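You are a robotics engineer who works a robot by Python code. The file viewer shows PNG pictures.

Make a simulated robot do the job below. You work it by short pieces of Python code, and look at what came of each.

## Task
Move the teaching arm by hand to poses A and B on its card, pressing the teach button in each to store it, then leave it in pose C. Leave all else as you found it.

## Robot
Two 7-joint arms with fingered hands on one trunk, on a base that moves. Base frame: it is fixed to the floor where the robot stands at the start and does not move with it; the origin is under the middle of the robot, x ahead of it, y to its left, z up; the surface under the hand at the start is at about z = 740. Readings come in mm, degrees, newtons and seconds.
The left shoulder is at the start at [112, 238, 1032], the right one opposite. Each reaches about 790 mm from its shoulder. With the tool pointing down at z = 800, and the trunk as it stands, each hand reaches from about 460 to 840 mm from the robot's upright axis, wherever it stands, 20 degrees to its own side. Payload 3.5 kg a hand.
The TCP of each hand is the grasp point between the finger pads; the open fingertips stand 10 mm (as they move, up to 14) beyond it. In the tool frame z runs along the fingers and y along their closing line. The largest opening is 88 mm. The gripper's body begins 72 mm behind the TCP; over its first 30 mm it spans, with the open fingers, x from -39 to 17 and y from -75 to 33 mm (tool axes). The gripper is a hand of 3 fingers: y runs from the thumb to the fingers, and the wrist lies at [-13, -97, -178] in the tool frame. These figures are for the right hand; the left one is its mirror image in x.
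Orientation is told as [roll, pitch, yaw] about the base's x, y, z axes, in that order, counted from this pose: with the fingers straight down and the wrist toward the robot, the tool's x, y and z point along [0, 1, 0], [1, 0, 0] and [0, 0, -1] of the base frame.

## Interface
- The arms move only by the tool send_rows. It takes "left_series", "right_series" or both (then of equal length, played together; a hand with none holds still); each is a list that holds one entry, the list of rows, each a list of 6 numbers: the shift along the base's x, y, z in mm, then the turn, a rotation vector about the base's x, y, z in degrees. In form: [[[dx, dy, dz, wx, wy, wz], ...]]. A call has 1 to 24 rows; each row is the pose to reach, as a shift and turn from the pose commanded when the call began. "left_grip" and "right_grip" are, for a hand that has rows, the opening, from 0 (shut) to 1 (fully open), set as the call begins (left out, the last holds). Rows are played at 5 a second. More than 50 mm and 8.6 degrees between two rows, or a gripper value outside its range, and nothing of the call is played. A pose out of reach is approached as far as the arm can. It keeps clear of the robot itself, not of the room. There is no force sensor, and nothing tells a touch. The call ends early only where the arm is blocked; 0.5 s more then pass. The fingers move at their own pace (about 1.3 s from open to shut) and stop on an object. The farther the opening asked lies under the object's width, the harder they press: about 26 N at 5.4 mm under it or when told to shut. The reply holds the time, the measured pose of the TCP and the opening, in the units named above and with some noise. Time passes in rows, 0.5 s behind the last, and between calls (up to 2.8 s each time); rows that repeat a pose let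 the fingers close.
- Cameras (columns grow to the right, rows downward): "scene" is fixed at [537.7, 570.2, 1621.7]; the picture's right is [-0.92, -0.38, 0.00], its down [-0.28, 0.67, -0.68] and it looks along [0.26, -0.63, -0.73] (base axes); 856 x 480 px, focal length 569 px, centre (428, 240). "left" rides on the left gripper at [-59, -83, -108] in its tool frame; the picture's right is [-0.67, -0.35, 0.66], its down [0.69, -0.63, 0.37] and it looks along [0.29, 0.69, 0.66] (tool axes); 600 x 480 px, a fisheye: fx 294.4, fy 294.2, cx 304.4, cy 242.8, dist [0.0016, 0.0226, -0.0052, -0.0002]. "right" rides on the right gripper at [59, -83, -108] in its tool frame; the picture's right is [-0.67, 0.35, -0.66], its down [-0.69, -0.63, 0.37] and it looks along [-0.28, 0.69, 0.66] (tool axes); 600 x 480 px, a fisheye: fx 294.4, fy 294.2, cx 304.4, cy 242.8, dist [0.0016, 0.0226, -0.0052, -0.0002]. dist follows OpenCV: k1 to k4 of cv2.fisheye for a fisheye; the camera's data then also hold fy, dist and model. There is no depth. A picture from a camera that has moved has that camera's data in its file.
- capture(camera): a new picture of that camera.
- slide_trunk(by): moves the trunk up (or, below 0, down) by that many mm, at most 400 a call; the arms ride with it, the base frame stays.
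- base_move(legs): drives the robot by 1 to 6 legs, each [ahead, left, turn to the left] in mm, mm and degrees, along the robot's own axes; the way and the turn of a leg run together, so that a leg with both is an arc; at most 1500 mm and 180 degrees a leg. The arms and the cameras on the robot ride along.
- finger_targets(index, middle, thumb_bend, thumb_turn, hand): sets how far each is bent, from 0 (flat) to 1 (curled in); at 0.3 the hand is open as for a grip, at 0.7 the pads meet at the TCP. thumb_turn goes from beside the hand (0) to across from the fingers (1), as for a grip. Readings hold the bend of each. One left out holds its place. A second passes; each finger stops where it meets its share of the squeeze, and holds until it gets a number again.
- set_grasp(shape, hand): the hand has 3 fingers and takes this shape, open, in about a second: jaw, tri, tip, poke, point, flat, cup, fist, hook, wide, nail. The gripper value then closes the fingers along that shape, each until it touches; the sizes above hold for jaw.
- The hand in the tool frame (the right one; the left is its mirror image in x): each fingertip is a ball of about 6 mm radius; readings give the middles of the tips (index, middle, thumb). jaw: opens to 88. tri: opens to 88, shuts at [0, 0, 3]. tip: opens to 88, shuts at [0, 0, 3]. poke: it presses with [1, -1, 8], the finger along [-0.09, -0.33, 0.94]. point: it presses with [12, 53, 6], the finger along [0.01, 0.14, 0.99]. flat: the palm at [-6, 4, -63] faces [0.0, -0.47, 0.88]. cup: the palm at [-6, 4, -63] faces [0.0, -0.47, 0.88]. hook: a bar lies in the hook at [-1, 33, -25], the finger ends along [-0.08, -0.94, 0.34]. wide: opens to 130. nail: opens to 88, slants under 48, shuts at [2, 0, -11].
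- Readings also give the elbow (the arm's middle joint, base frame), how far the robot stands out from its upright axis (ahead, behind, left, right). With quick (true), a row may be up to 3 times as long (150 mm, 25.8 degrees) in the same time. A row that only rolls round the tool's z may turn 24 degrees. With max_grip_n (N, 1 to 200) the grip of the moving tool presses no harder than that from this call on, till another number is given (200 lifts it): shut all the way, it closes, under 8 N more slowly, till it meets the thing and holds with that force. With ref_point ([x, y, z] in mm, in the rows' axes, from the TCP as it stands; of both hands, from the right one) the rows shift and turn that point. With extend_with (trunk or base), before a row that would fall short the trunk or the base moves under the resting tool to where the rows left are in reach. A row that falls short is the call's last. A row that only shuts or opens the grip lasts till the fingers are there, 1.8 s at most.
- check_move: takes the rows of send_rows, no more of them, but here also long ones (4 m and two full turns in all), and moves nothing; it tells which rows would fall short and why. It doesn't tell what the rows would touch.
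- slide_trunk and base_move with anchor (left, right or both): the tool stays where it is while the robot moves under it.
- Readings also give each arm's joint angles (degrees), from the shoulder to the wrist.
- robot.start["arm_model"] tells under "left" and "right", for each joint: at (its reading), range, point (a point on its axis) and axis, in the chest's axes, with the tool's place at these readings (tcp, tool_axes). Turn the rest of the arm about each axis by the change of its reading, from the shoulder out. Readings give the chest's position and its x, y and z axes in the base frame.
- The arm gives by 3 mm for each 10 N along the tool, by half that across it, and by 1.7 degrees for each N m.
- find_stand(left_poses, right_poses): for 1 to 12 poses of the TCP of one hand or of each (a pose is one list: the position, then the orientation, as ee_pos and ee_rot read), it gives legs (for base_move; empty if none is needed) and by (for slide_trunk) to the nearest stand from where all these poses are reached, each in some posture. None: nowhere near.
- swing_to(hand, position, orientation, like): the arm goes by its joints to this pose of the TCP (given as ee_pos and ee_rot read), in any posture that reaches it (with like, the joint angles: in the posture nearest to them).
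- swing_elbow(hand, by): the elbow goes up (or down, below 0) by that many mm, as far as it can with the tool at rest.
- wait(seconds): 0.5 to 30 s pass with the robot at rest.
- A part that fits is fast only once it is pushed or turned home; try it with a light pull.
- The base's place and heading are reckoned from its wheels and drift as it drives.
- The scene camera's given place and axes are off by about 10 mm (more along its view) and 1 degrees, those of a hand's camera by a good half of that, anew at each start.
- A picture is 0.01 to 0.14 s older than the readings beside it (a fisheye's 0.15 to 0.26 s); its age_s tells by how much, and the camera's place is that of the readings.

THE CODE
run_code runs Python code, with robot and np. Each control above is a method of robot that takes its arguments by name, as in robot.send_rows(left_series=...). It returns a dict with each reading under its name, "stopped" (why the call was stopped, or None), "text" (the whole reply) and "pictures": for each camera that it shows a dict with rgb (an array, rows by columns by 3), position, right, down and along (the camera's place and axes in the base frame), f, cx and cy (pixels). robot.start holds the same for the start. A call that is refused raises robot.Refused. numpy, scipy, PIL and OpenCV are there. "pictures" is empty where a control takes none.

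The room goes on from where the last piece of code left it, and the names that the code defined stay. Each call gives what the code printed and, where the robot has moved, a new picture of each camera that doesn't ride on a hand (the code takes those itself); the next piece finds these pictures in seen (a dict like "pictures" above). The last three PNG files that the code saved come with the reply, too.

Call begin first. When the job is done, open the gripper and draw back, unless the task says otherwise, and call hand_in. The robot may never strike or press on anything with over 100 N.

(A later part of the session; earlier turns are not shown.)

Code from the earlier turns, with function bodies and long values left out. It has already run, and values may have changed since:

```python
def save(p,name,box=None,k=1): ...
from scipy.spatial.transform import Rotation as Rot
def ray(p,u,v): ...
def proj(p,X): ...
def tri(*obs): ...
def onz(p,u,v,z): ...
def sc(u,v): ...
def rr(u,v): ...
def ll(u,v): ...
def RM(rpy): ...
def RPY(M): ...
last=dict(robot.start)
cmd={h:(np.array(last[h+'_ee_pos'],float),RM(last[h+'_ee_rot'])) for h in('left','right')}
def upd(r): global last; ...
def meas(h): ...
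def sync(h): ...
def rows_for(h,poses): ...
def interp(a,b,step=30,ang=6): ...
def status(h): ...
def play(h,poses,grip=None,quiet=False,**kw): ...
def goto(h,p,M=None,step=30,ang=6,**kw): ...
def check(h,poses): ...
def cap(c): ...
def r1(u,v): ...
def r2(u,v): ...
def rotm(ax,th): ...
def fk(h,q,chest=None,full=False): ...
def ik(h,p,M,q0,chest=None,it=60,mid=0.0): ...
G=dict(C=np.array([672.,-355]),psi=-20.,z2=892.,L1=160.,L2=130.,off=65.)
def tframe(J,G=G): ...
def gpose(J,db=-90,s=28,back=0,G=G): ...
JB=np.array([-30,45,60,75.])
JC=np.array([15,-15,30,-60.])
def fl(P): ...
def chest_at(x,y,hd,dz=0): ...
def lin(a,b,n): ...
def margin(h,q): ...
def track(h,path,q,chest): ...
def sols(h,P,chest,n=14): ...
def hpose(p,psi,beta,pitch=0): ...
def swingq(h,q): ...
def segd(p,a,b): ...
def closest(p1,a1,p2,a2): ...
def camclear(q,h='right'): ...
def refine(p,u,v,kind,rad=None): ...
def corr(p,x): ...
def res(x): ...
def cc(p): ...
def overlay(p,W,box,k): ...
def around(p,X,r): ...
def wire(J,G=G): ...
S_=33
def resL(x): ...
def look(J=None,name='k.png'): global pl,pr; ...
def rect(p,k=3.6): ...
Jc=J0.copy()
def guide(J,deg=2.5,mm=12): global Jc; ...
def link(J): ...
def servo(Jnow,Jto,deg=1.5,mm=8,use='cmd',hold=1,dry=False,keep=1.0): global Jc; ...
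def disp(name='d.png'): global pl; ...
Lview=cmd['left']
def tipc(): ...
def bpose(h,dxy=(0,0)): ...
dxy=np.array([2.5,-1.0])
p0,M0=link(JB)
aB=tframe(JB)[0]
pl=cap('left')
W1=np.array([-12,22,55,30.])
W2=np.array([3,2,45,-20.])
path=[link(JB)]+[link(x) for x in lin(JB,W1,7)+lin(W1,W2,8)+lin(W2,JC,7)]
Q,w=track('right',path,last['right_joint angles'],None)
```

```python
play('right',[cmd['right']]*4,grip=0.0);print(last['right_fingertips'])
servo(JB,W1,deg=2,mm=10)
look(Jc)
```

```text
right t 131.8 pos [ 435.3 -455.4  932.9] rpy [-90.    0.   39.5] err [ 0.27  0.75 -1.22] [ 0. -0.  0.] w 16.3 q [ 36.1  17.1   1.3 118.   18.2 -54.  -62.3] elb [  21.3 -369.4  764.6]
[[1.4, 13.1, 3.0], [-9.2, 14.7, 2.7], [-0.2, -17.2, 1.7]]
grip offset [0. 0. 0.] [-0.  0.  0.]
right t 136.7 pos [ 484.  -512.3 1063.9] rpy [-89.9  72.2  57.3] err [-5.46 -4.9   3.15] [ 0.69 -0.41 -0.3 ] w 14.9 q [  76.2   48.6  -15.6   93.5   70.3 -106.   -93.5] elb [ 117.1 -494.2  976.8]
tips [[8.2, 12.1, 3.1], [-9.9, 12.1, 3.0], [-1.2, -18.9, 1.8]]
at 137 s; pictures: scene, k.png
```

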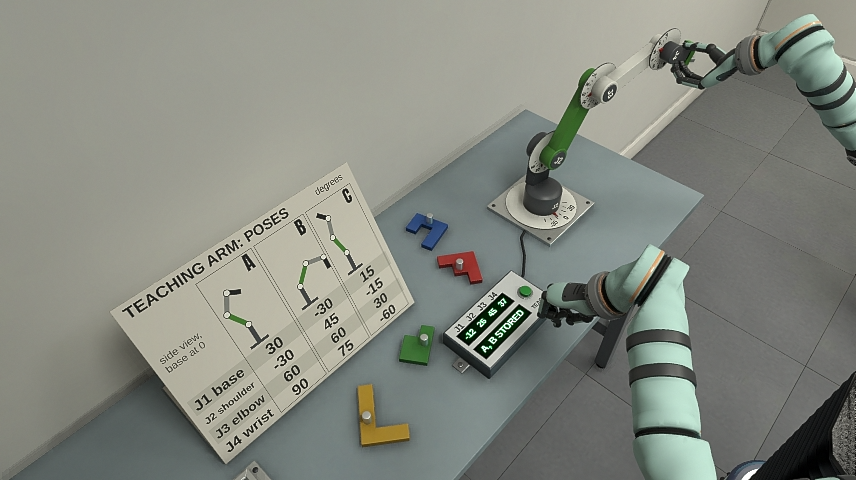

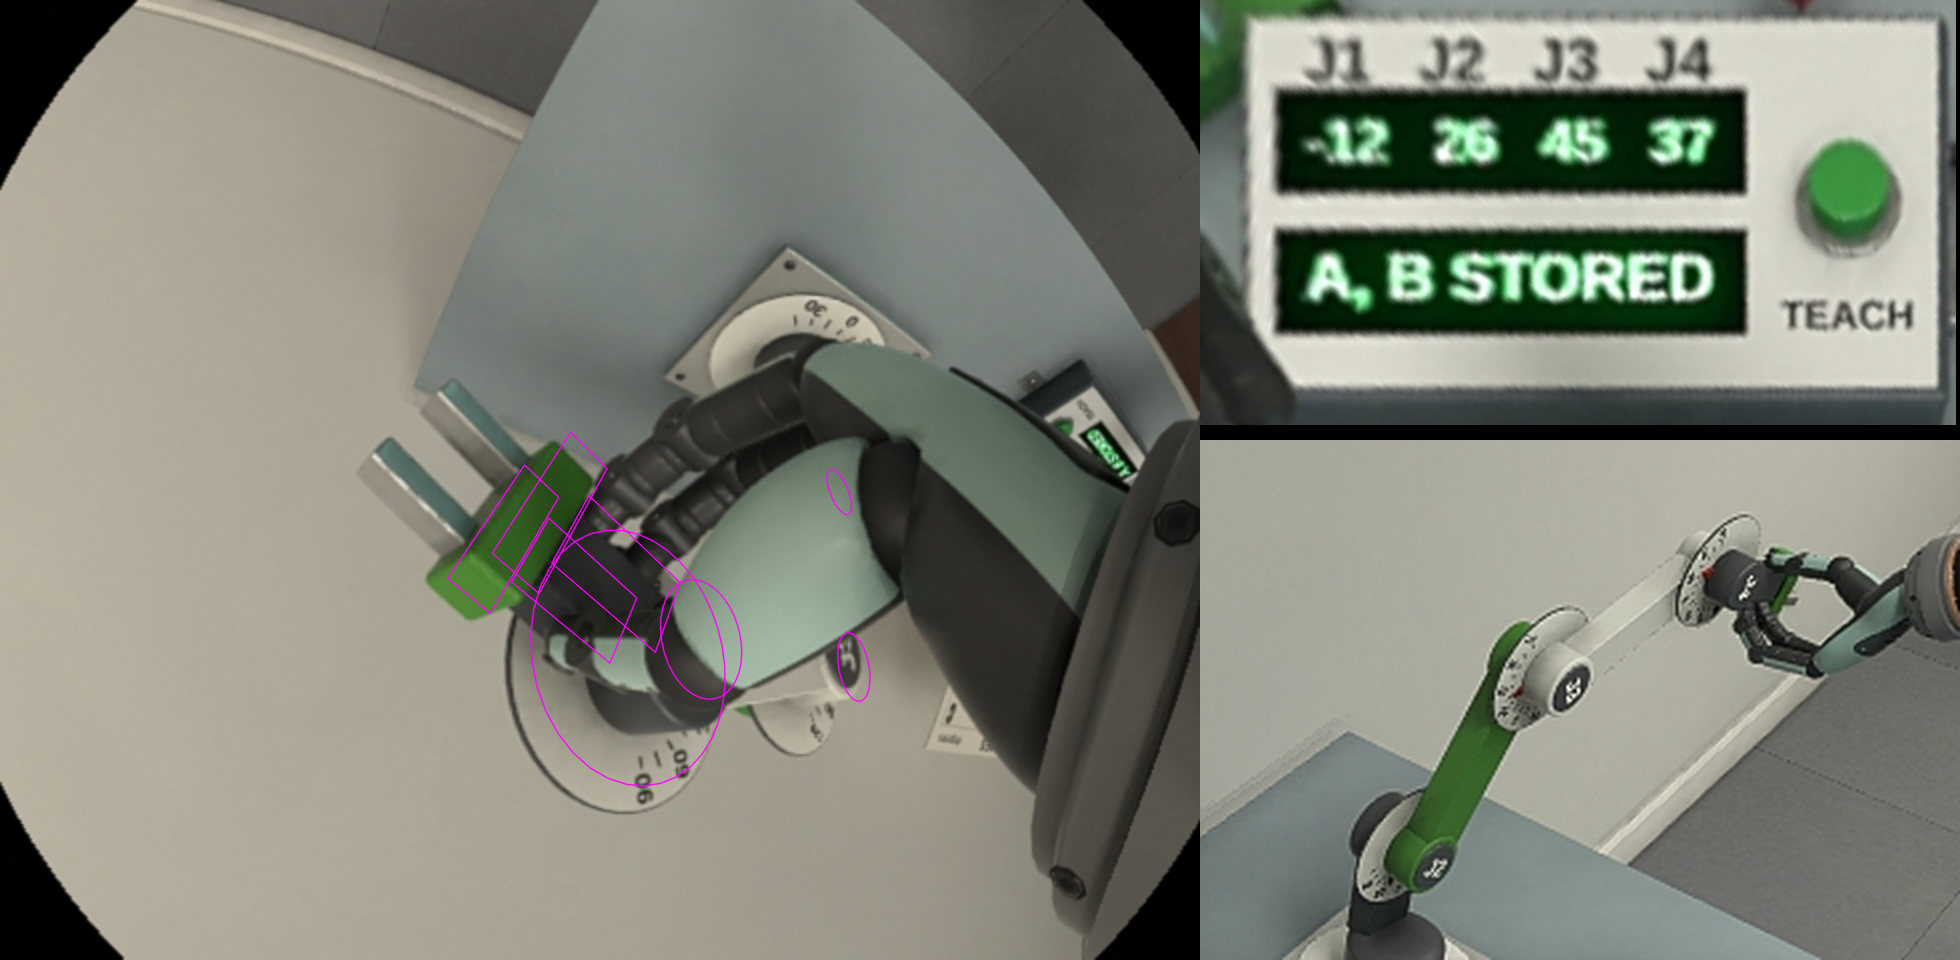

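```python
def servo2(Jnow,Jto,deg=1.5,mm=8,hold=1,keepw=1.0):
    global Jc
    Jnow=np.array(Jnow,float);Jto=np.array(Jto,float)
    p0,M0=link(Jnow);pm,Mm=meas('right');pc,Mc=cmd['right']
    t=M0.T@(pm-p0);dR=M0.T@Mc;w=pc-pm
    print('grip offset',t,Rot.from_matrix(dR).as_rotvec(degrees=True),'world',w)
    dphi=abs((Jto-Jnow)[1:].sum())
    n=int(np.ceil(max(np.abs(Jto-Jnow).max()/deg,dphi/(deg*1.6),np.linalg.norm(link(Jto)[0]-p0)/mm,1)))
    path=[]
    for i,x in enumerate(lin(Jnow,Jto,n)):
        p,M=link(x);path.append((p+M@t+w*(1+(keepw-1)*(i+1)/n),M@dR))
    idx=np.unique(np.linspace(0,n-1,min(n,20)).round().astype(int))
    r=check('right',[path[i] for i in idx])
    if 'every row' not in r['text']: print(r['text']);return False
    ok=play('right',path+[path[-1]]*hold)
    Jc=Jto;print('tips',last['right_fingertips']);return ok
servo2([-12,26,45,37],[0,3,58,-15],deg=2,mm=10,keepw=0.6)
look(Jc)
```

```text
grip offset [ 2.87  5.29 -1.97] [-0.  0. -1.] world [ 5.46  4.9  -3.15]
right t 143.0 pos [ 547.7 -478.3 1141.6] rpy [  90.    45.2 -110.9] err [-2.94 -3.13  3.99] [ 0.19 -0.07 -0.4 ] w 14.9 q [ 100.    43.2  -41.7   73.9   56.8 -114.3 -134.6] elb [ 175.9 -442.2 1068.9]
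tips [[10.3, 9.8, 2.3], [-7.0, 16.8, 4.3], [-10.0, -15.6, 0.8]]
at 143 s; pictures: scene, k.png
```

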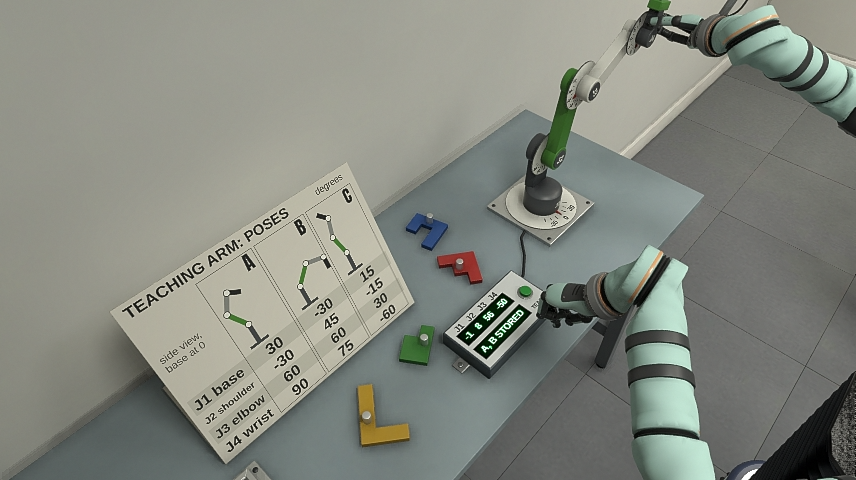

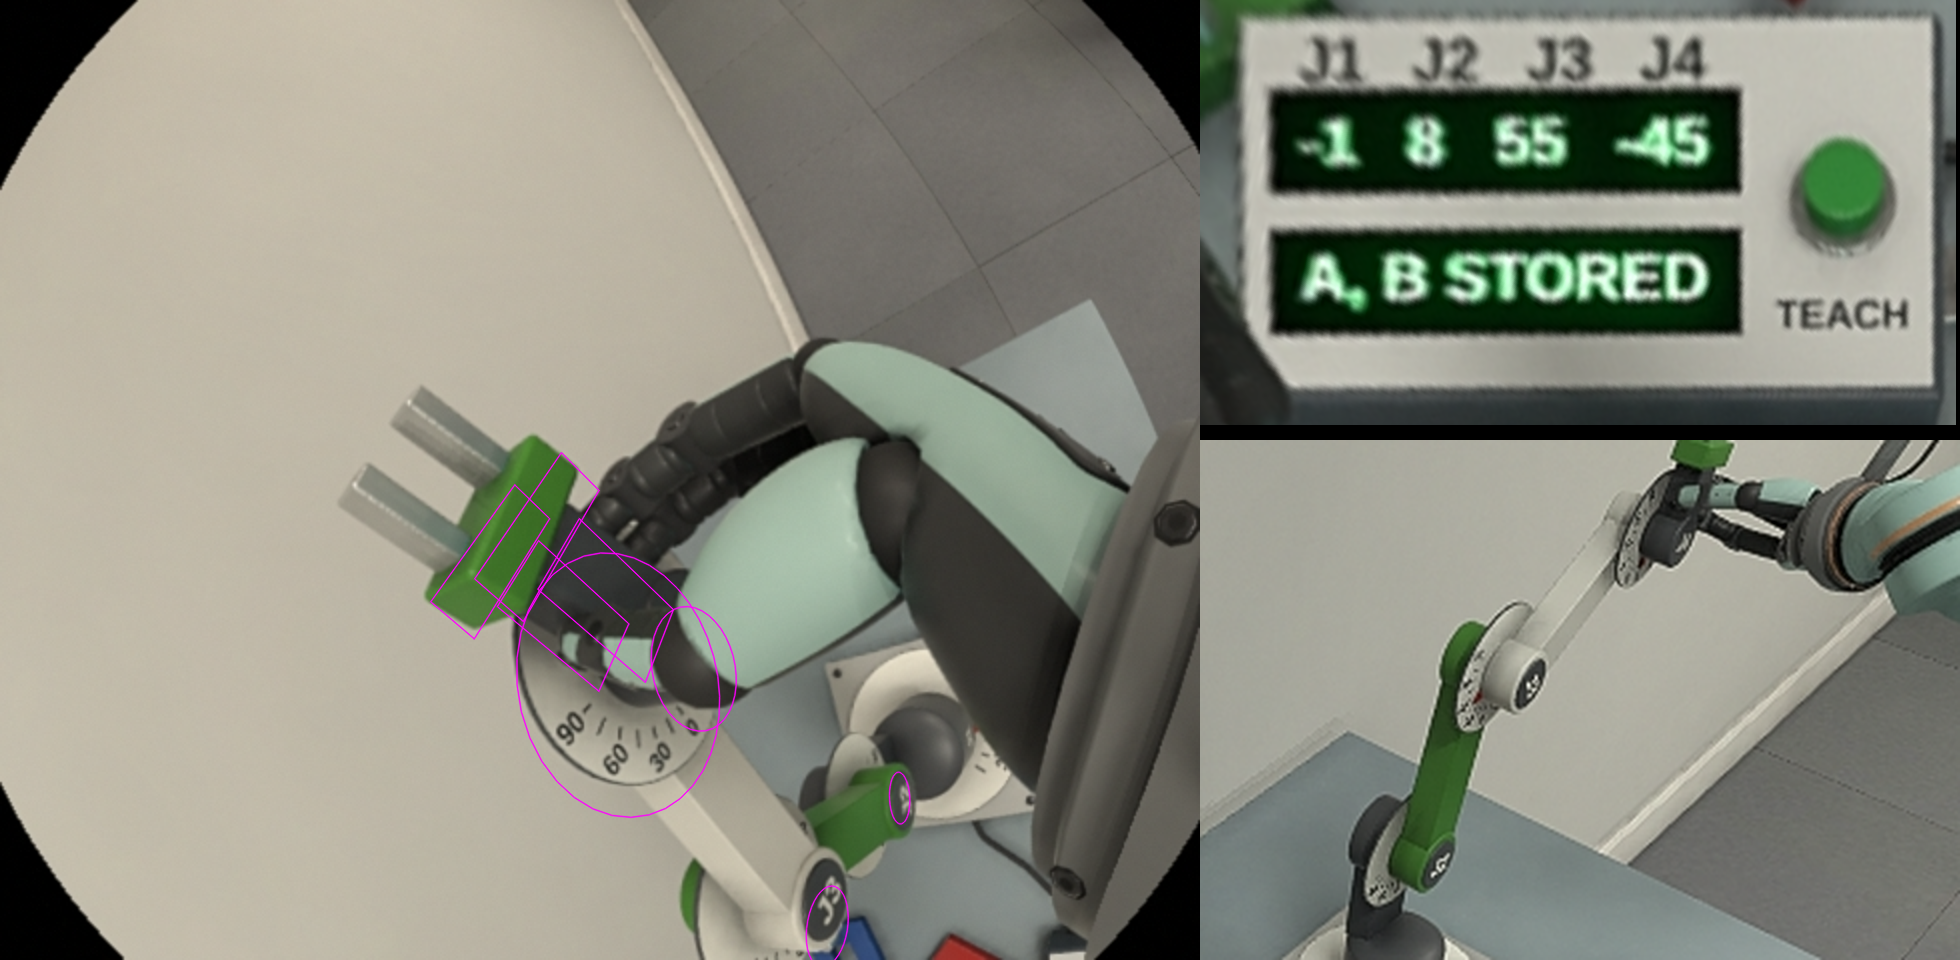

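```python
play('right',[cmd['right']]*3,grip=0.7)
sync('right')
an=tframe([-1,8,56,-50])[0]
goto('right',cmd['right'][0]-50*an,step=8)
look([-1,8,56,-50])
```

```text
right t 145.8 pos [ 551.  -476.4 1135.6] rpy [  90.    45.  -110.7] err [ 0.36 -1.23 -2.01] [-0.   0.  -0.2] w 60.5 q [  99.5   43.2  -41.8   74.6   56.7 -114.1 -134.4] elb [ 173.  -440.8 1062.7]
right t 147.6 pos [ 504.7 -456.8 1137. ] rpy [  90.    45.  -110.7] err [0.22 1.27 1.4 ] [0. 0. 0.] w 60.5 q [  94.7   46.1  -37.2   89.7   65.4 -130.1 -124. ] elb [ 159.3 -462.7 1050.3]
at 148 s; pictures: scene, k.png
```

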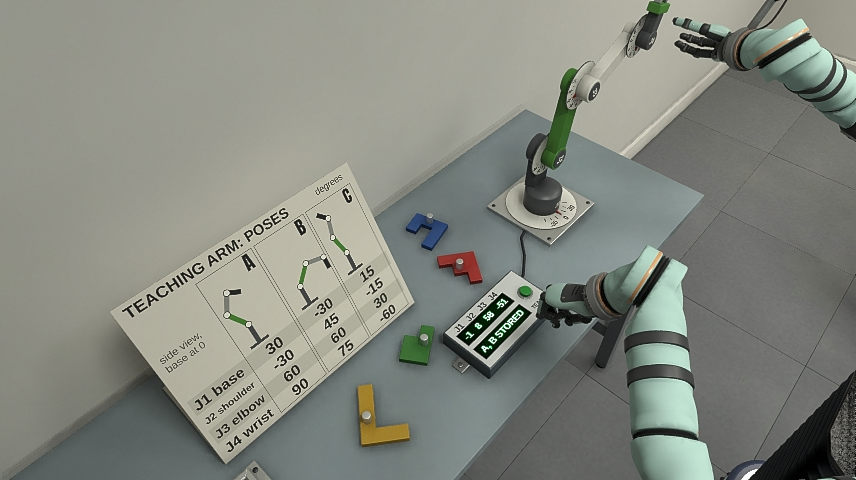

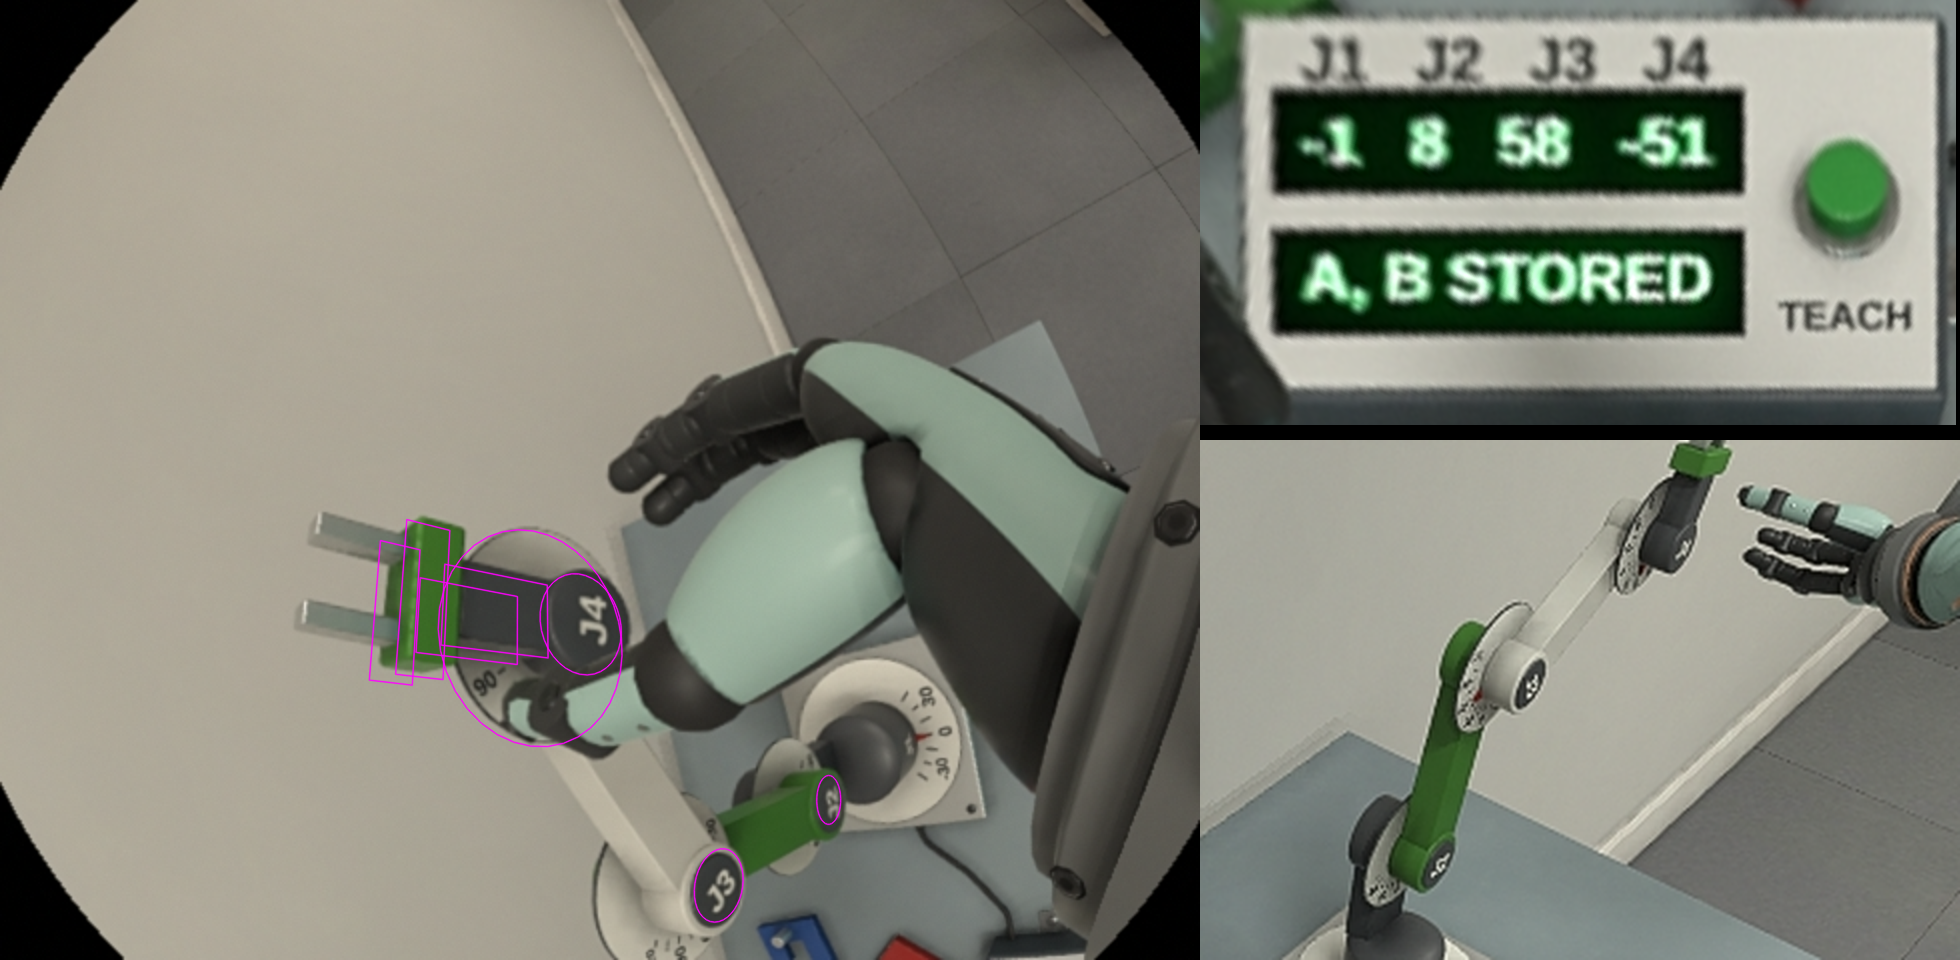

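```python
Jn=np.array([-1,8,58,-51.]);DB=108;S_=1.5;G['off']=73.
Wa=np.array([15,5,58,-58.]);Wb=np.array([15,-15,58,-60.])
path=[gpose(Jn,DB,S_,back=35),link(Jn)]+[link(x) for x in lin(Jn,Wa,5)+lin(Wa,Wb,6)+lin(Wb,JC,6)]+[gpose(JC,DB,S_,back=50)]
r=check('right',path);print(r['text'])
if 'every row' in r['text']:
    goto('right',*gpose(Jn,DB,S_,back=40),step=8,ang=4,grip=0.8)
    goto('right',*link(Jn),step=7)
    play('right',[cmd['right']])
look(Jn)
```

```text
every row is in reach
right fingertips at the last pose, as now bent (base frame): [[550.0, -365.0, 1204.0], [549.0, -372.0, 1192.0], [555.0, -301.0, 1166.0]]
right t 148.8 pos [ 512.6 -450.7 1108.7] rpy [  89.8   33.  -111.5] err [0.15 1.86 1.18] [0.06 0.16 0.11] w 68.9 q [  93.4   45.2  -44.6   90.1   57.9 -129.7 -127.4] elb [ 164.5 -458.4 1037.3]
right t 150.4 pos [ 547.8 -465.3 1110. ] rpy [  89.8   33.  -111.5] err [-1.87  1.92  2.48] [0.06 0.16 0.11] w 68.9 q [  97.6   43.3  -48.7   78.4   52.1 -117.1 -134.5] elb [ 173.2 -442.8 1052. ]
right t 150.7 pos [ 547.1 -465.3 1108.2] rpy [  89.8   33.  -111.5] err [-2.57  1.92  0.68] [0.06 0.16 0.11] w 68.9 q [  97.7   43.1  -48.7   78.2   52.  -117.  -134.5] elb [ 174.1 -443.1 1053.5]
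at 151 s; pictures: scene, k.png
```

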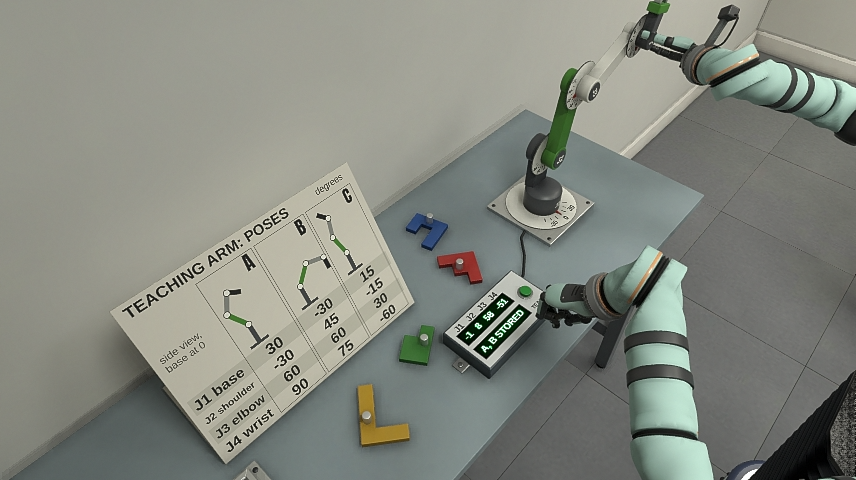

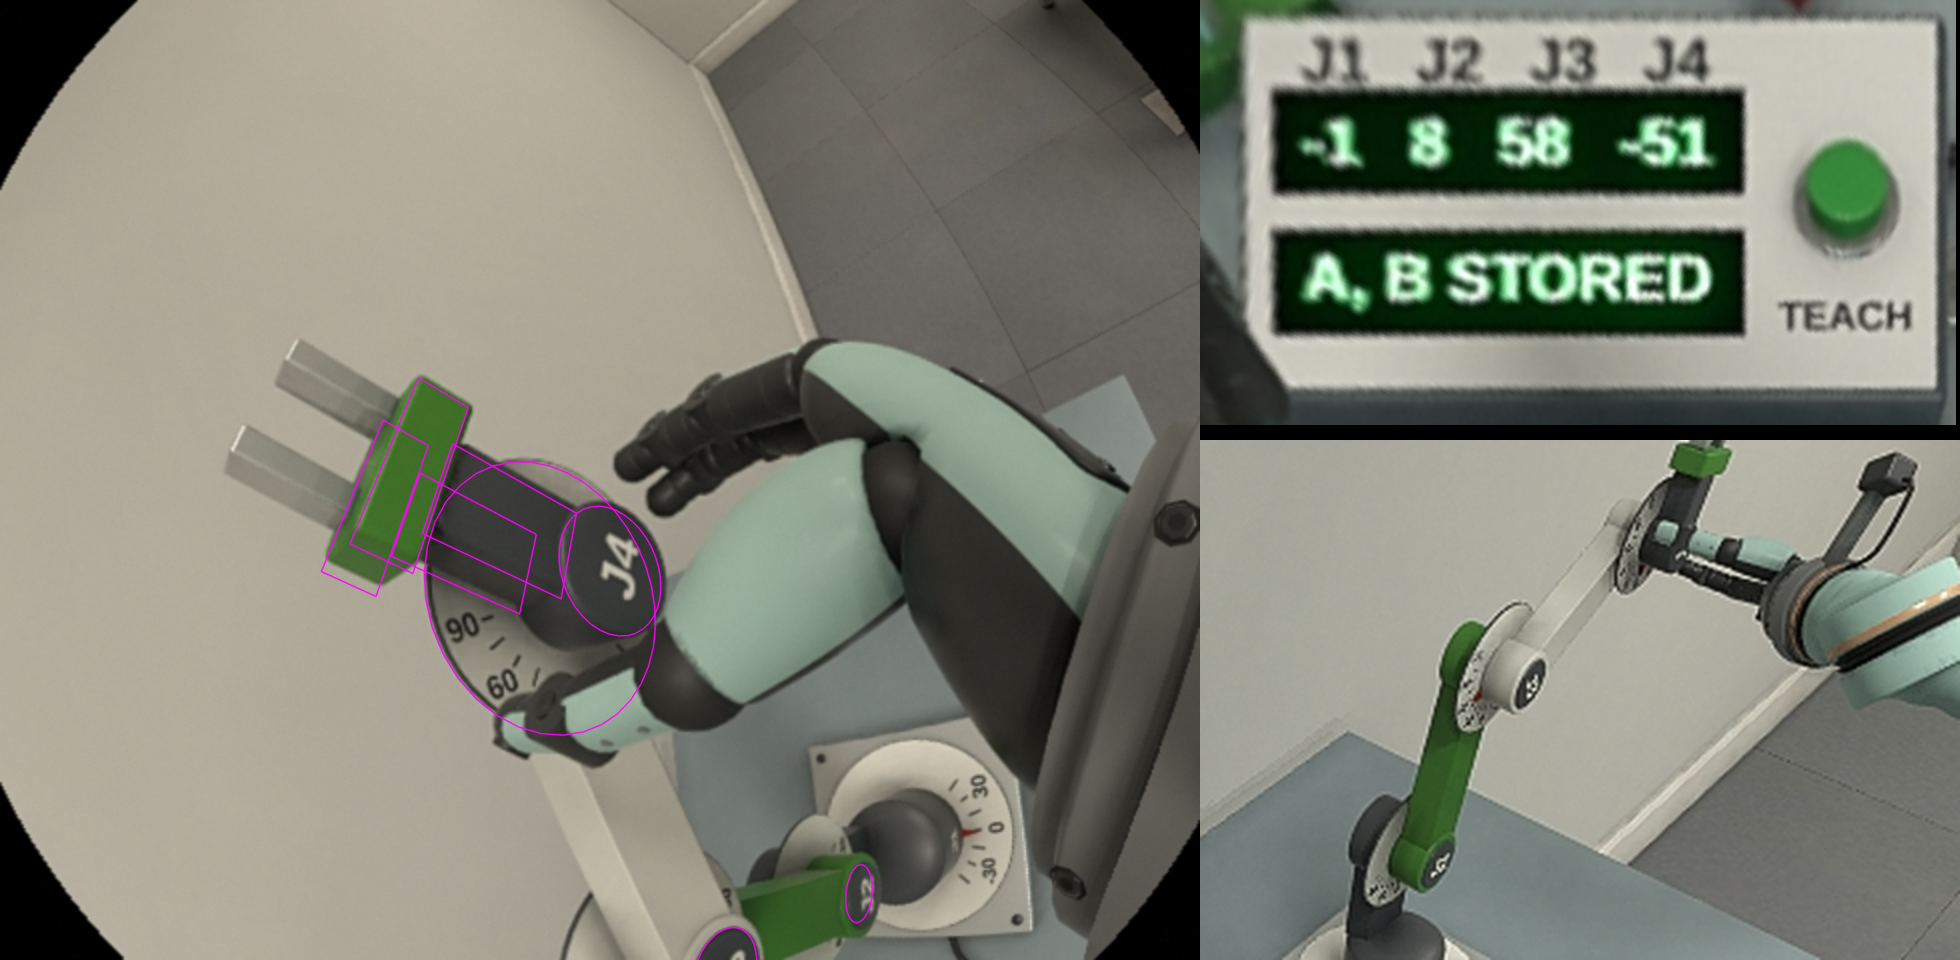

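```python
goto('right',cmd['right'][0]+2.5*an,step=3)
play('right',[cmd['right']]*4,grip=0.0);print(last['right_fingertips'])
servo2(Jn,[15,3,58,-56],deg=1.3,mm=7)
look(Jc)
```

```text
right t 151.1 pos [ 550.2 -468.  1110.2] rpy [  89.8   33.  -111.5] err [-1.79  0.13  2.68] [0.06 0.16 0.11] w 68.9 q [  97.9   43.1  -48.9   77.7   51.8 -116.4 -134.9] elb [ 174.  -444.8 1053.4]
right t 154.0 pos [ 549.8 -467.  1109.3] rpy [  89.8   33.  -111.5] err [-2.19  1.13  1.78] [0.06 0.16 0.11] w 29.4 q [  97.9   43.1  -49.    77.5   51.7 -116.2 -135. ] elb [ 175.5 -440.9 1052.7]
[[4.8, 23.3, 3.1], [-10.3, 23.7, 3.1], [0.6, -16.7, 2.1]]
grip offset [ 1.36 -1.18  0.04] [-0. -0.  0.] world [ 2.19 -1.13 -1.78]
right t 157.1 pos [ 587.4 -479.5 1120.8] rpy [ 89.7  23.2 -95.9] err [-2.62 -1.65  0.98] [ 0.23  0.25 -0.28] w 28.6 q [  99.9   48.9  -55.6   73.8   43.8  -86.4 -158.8] elb [ 157.  -462.2 1069.5]
tips [[3.6, 23.1, 2.8], [-9.9, 24.9, 3.1], [-0.8, -15.5, 1.6]]
at 157 s; pictures: scene, k.png
```

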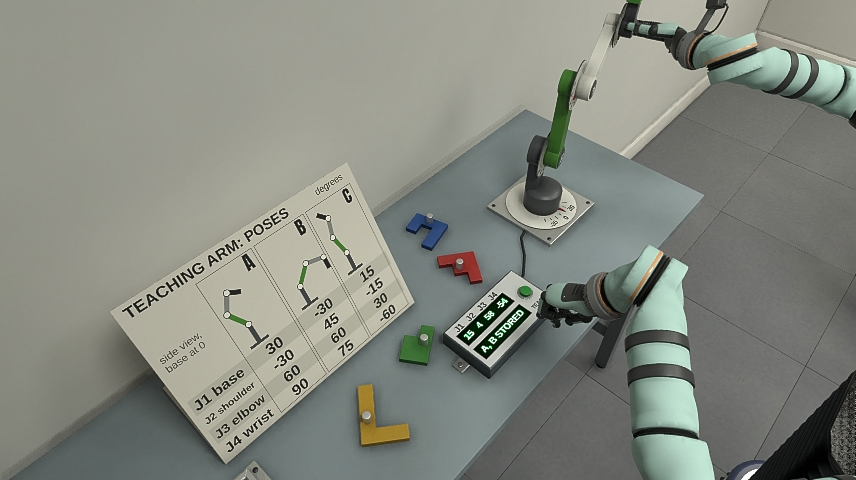

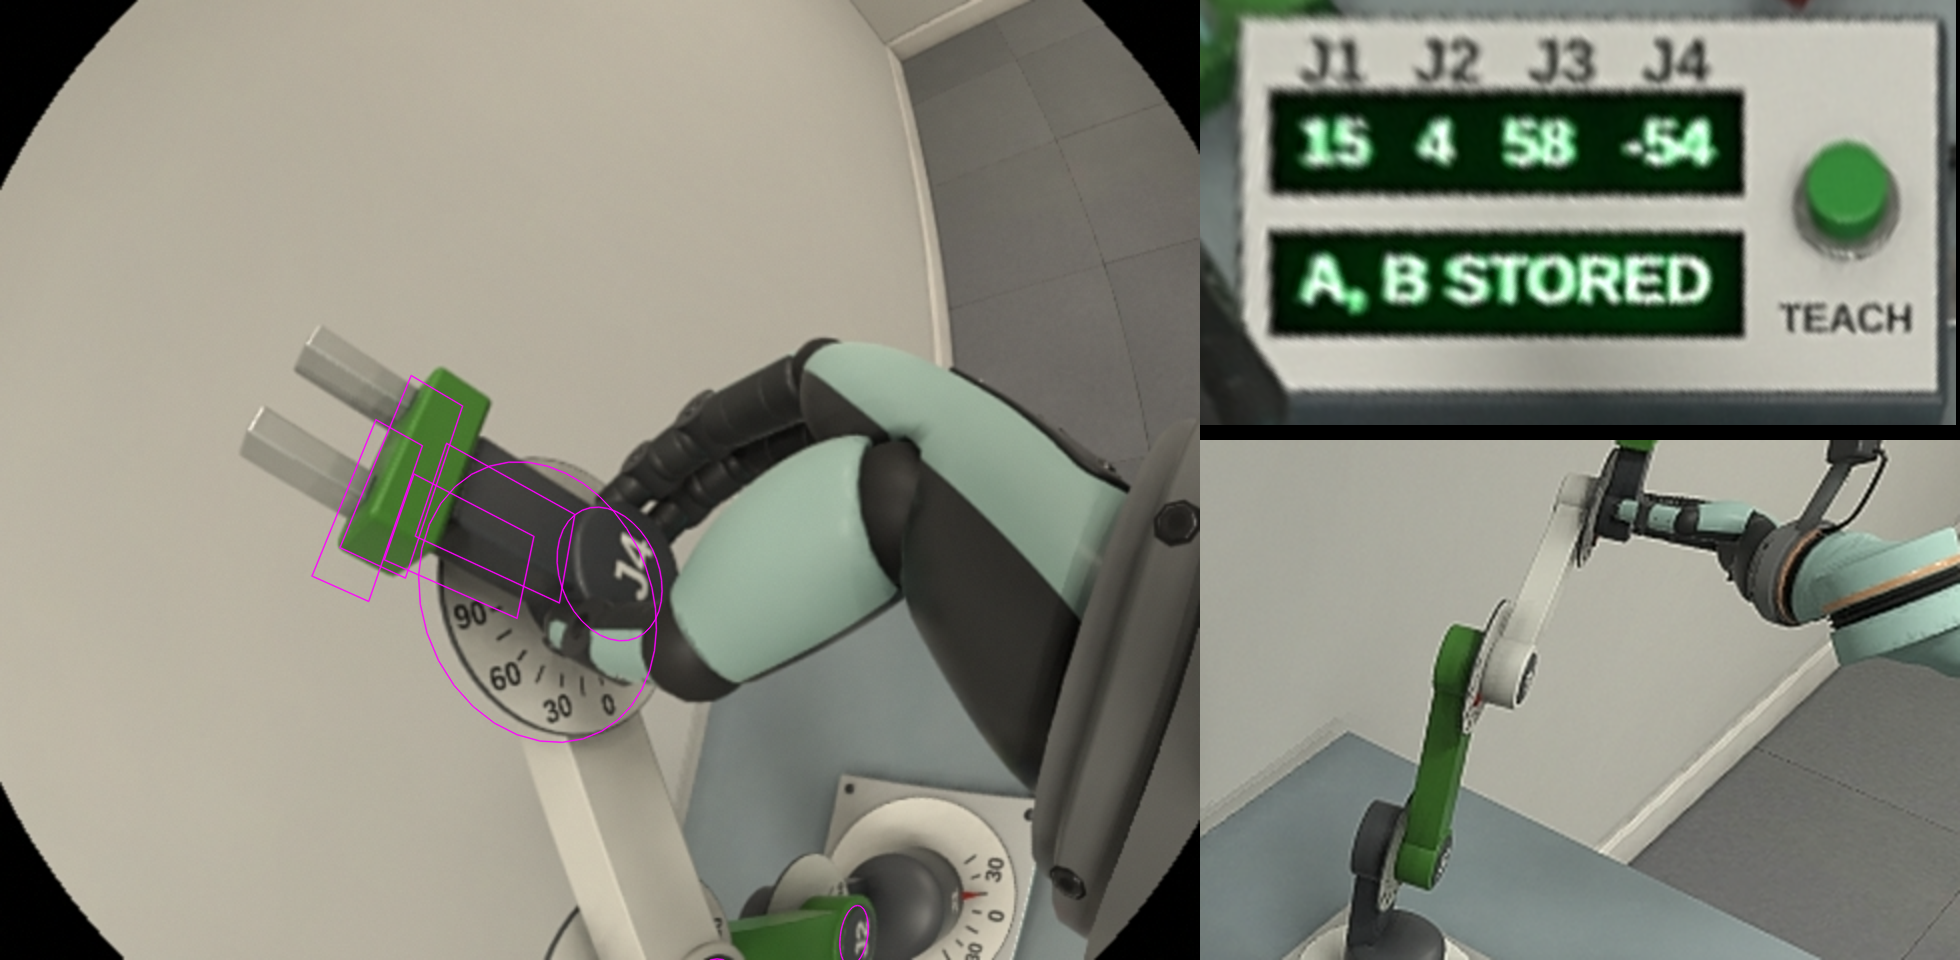

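```python
servo2([15,4,58,-54],[15,-14,58,-60],deg=1.2,mm=6)
look(Jc)
```

```text
grip offset [ 2.14 -3.02 -0.11] [-0. -0. -3.] world [ 2.62  1.65 -0.98]
right t 160.4 pos [ 595.1 -399.4 1150.9] rpy [ 89.8  -0.6 -95.7] err [-2.41  0.65  1.34] [ 0.42  0.16 -0.2 ] w 28.6 q [ 105.2   42.4  -63.5   76.1   33.2  -95.4 -163.7] elb [ 180.2 -426.9 1081. ]
tips [[3.6, 23.1, 2.8], [-9.9, 24.9, 3.1], [-2.0, -15.5, 2.2]]
at 160 s; pictures: scene, k.png
```

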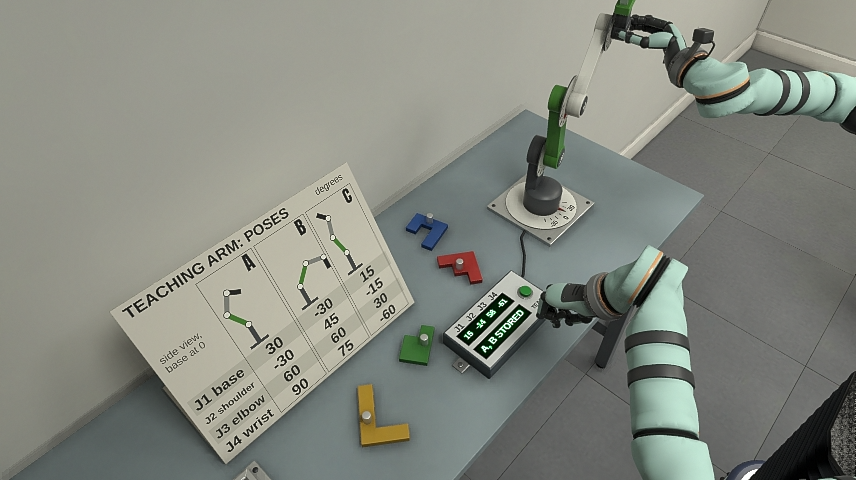

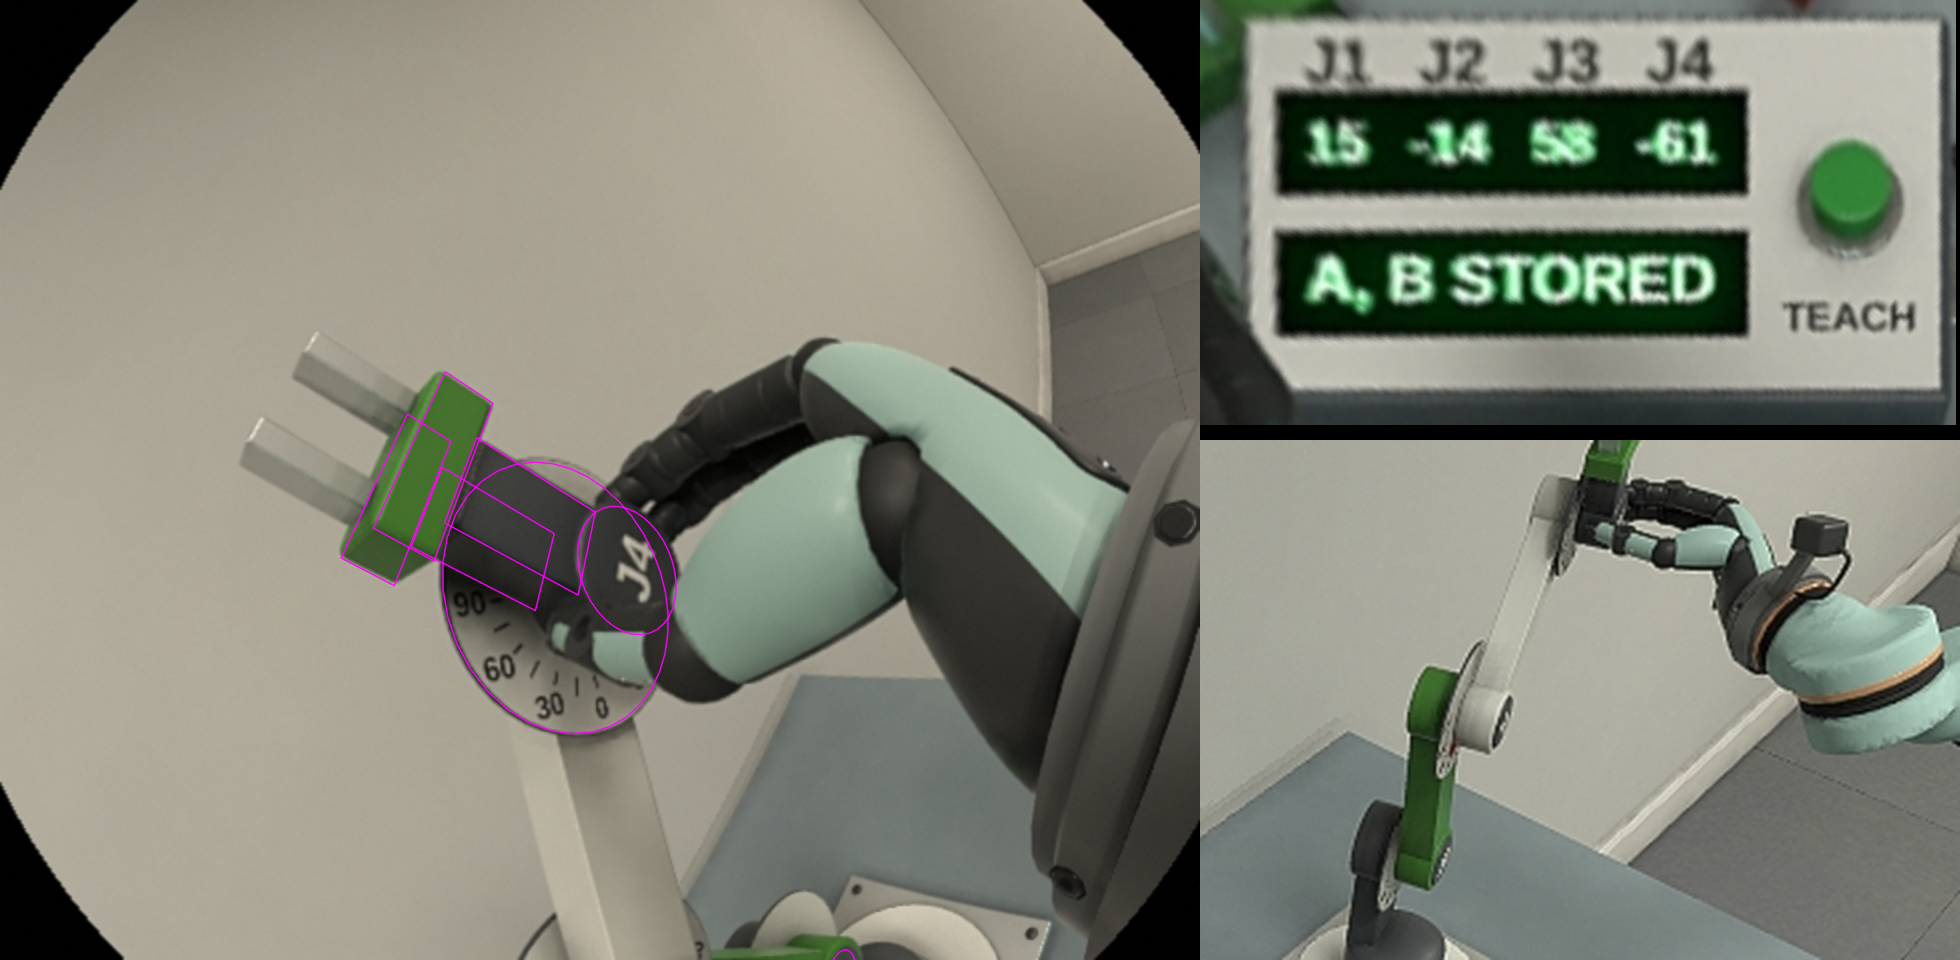

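```python
servo2([15,-14,58,-61],[15,-14.7,36,-60],deg=1.2,mm=6)
look(Jc)
```

```text
grip offset [ 2.52 -5.28 -0.12] [-0. -0. -2.] world [ 2.41 -0.65 -1.34]
right t 164.8 pos [ 598.8 -350.6 1177.8] rpy [ 89.9 -22.5 -95.5] err [-3.46  0.07  1.23] [ 0.21  0.07 -0.04] w 28.4 q [ 120.4   41.7  -87.9   76.6   34.4  -96.1 -163.5] elb [ 185.9 -402.3 1142.9]
tips [[5.6, 21.5, 3.4], [-9.9, 24.9, 3.1], [-2.5, -16.5, 2.0]]
at 165 s; pictures: scene, k.png
```

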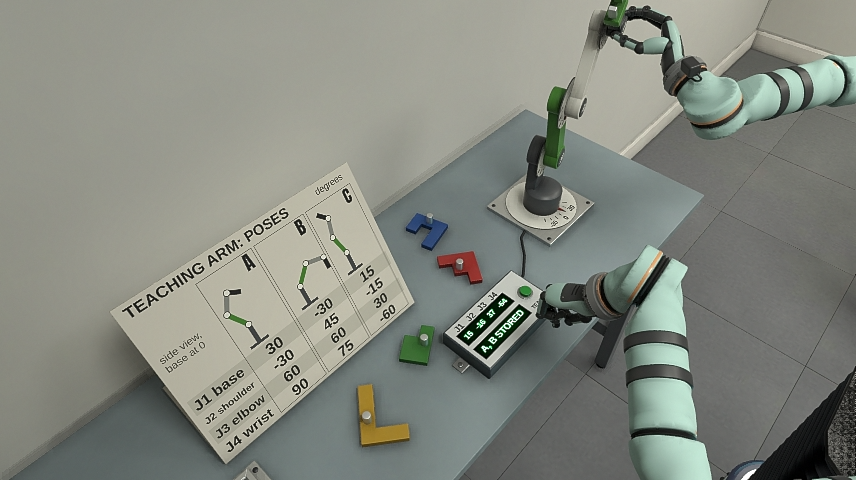

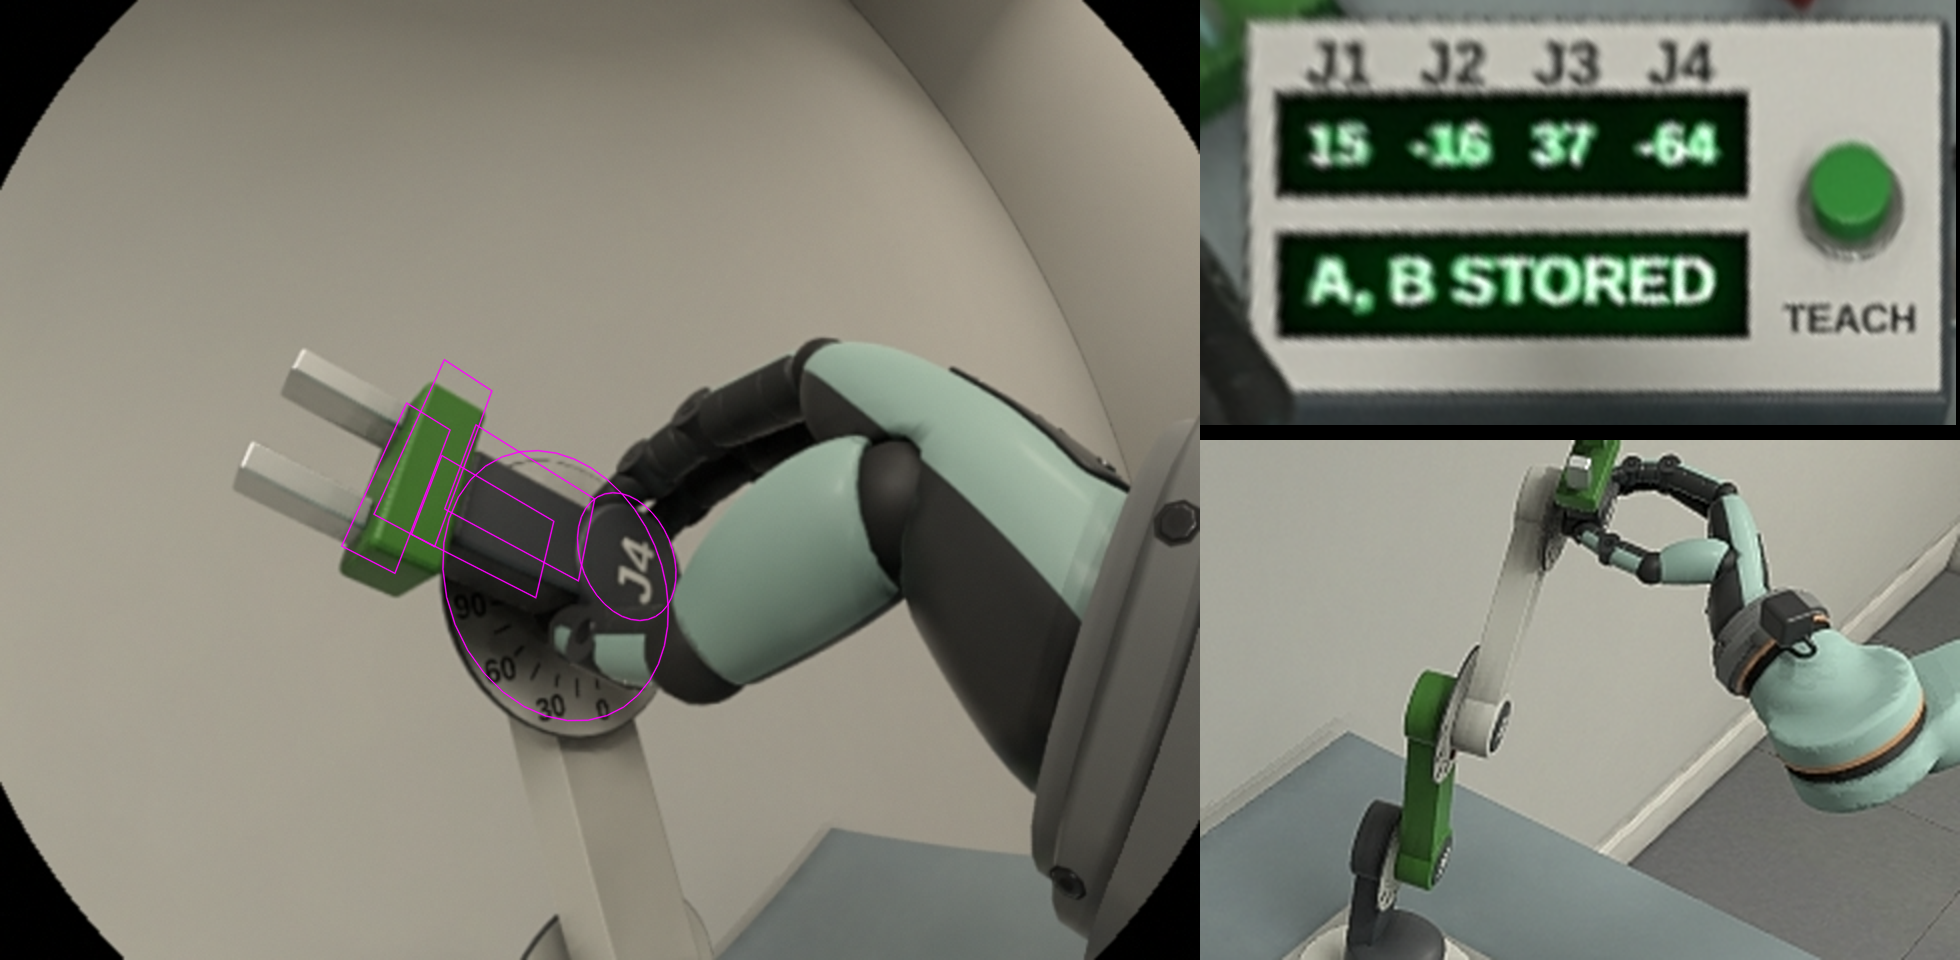

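```python
servo2([15,-16,37,-64],[15,-14.6,30,-60],deg=0.8,mm=4)
disp()
```

```text
grip offset [ 1.41 -0.31 -1.12] [-0.  -0.   2.3] world [ 3.46 -0.07 -1.23]
right t 167.1 pos [ 600.2 -340.5 1180.6] rpy [ 89.8 -24.1 -95.3] err [-2.96  0.86 -1.24] [0.22 0.16 0.12] w 27.6 q [ 121.    40.7  -88.    76.1   34.4  -96.4 -164.7] elb [ 188.5 -398.9 1142.2]
tips [[5.6, 21.5, 3.4], [-12.4, 25.5, 3.4], [-2.5, -16.5, 2.0]]
at 167 s; pictures: scene, d.png
```

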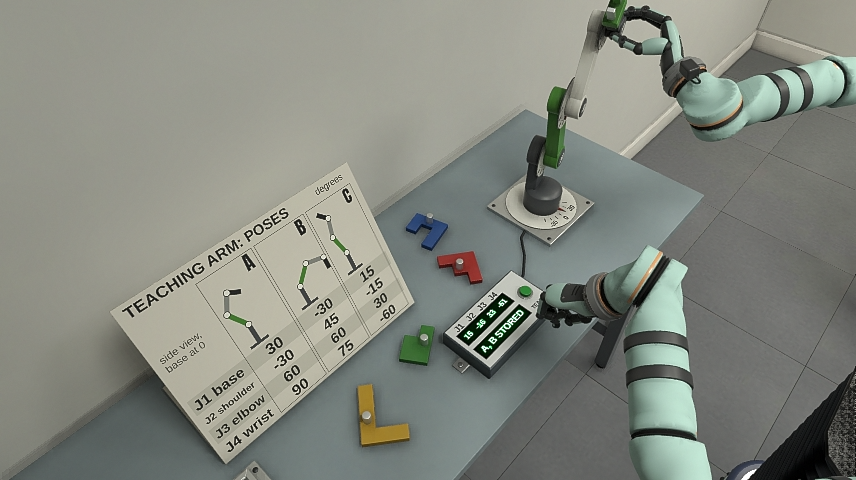

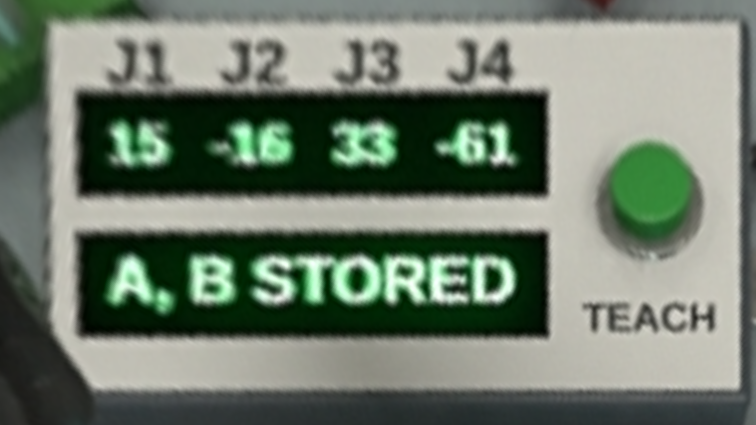

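```python
servo2([15,-16,33,-61],[15,-14.7,30,-60],deg=0.8,mm=4)
disp()
```

```text
grip offset [ 1.46 -1.24 -0.69] [-0.  -0.   1.7] world [ 2.96 -0.86  1.24]
right t 168.4 pos [ 600.7 -339.3 1181.9] rpy [ 89.8 -25.  -95.4] err [-2.51  1.53 -2.03] [0.02 0.18 0.02] w 27.3 q [ 121.2   40.6  -88.4   75.9   33.9  -96.1 -165.2] elb [ 185.4 -397.3 1143.2]
tips [[5.3, 20.8, 2.5], [-11.2, 24.1, 3.0], [-2.2, -16.6, 2.4]]
at 168 s; pictures: scene, d.png
```

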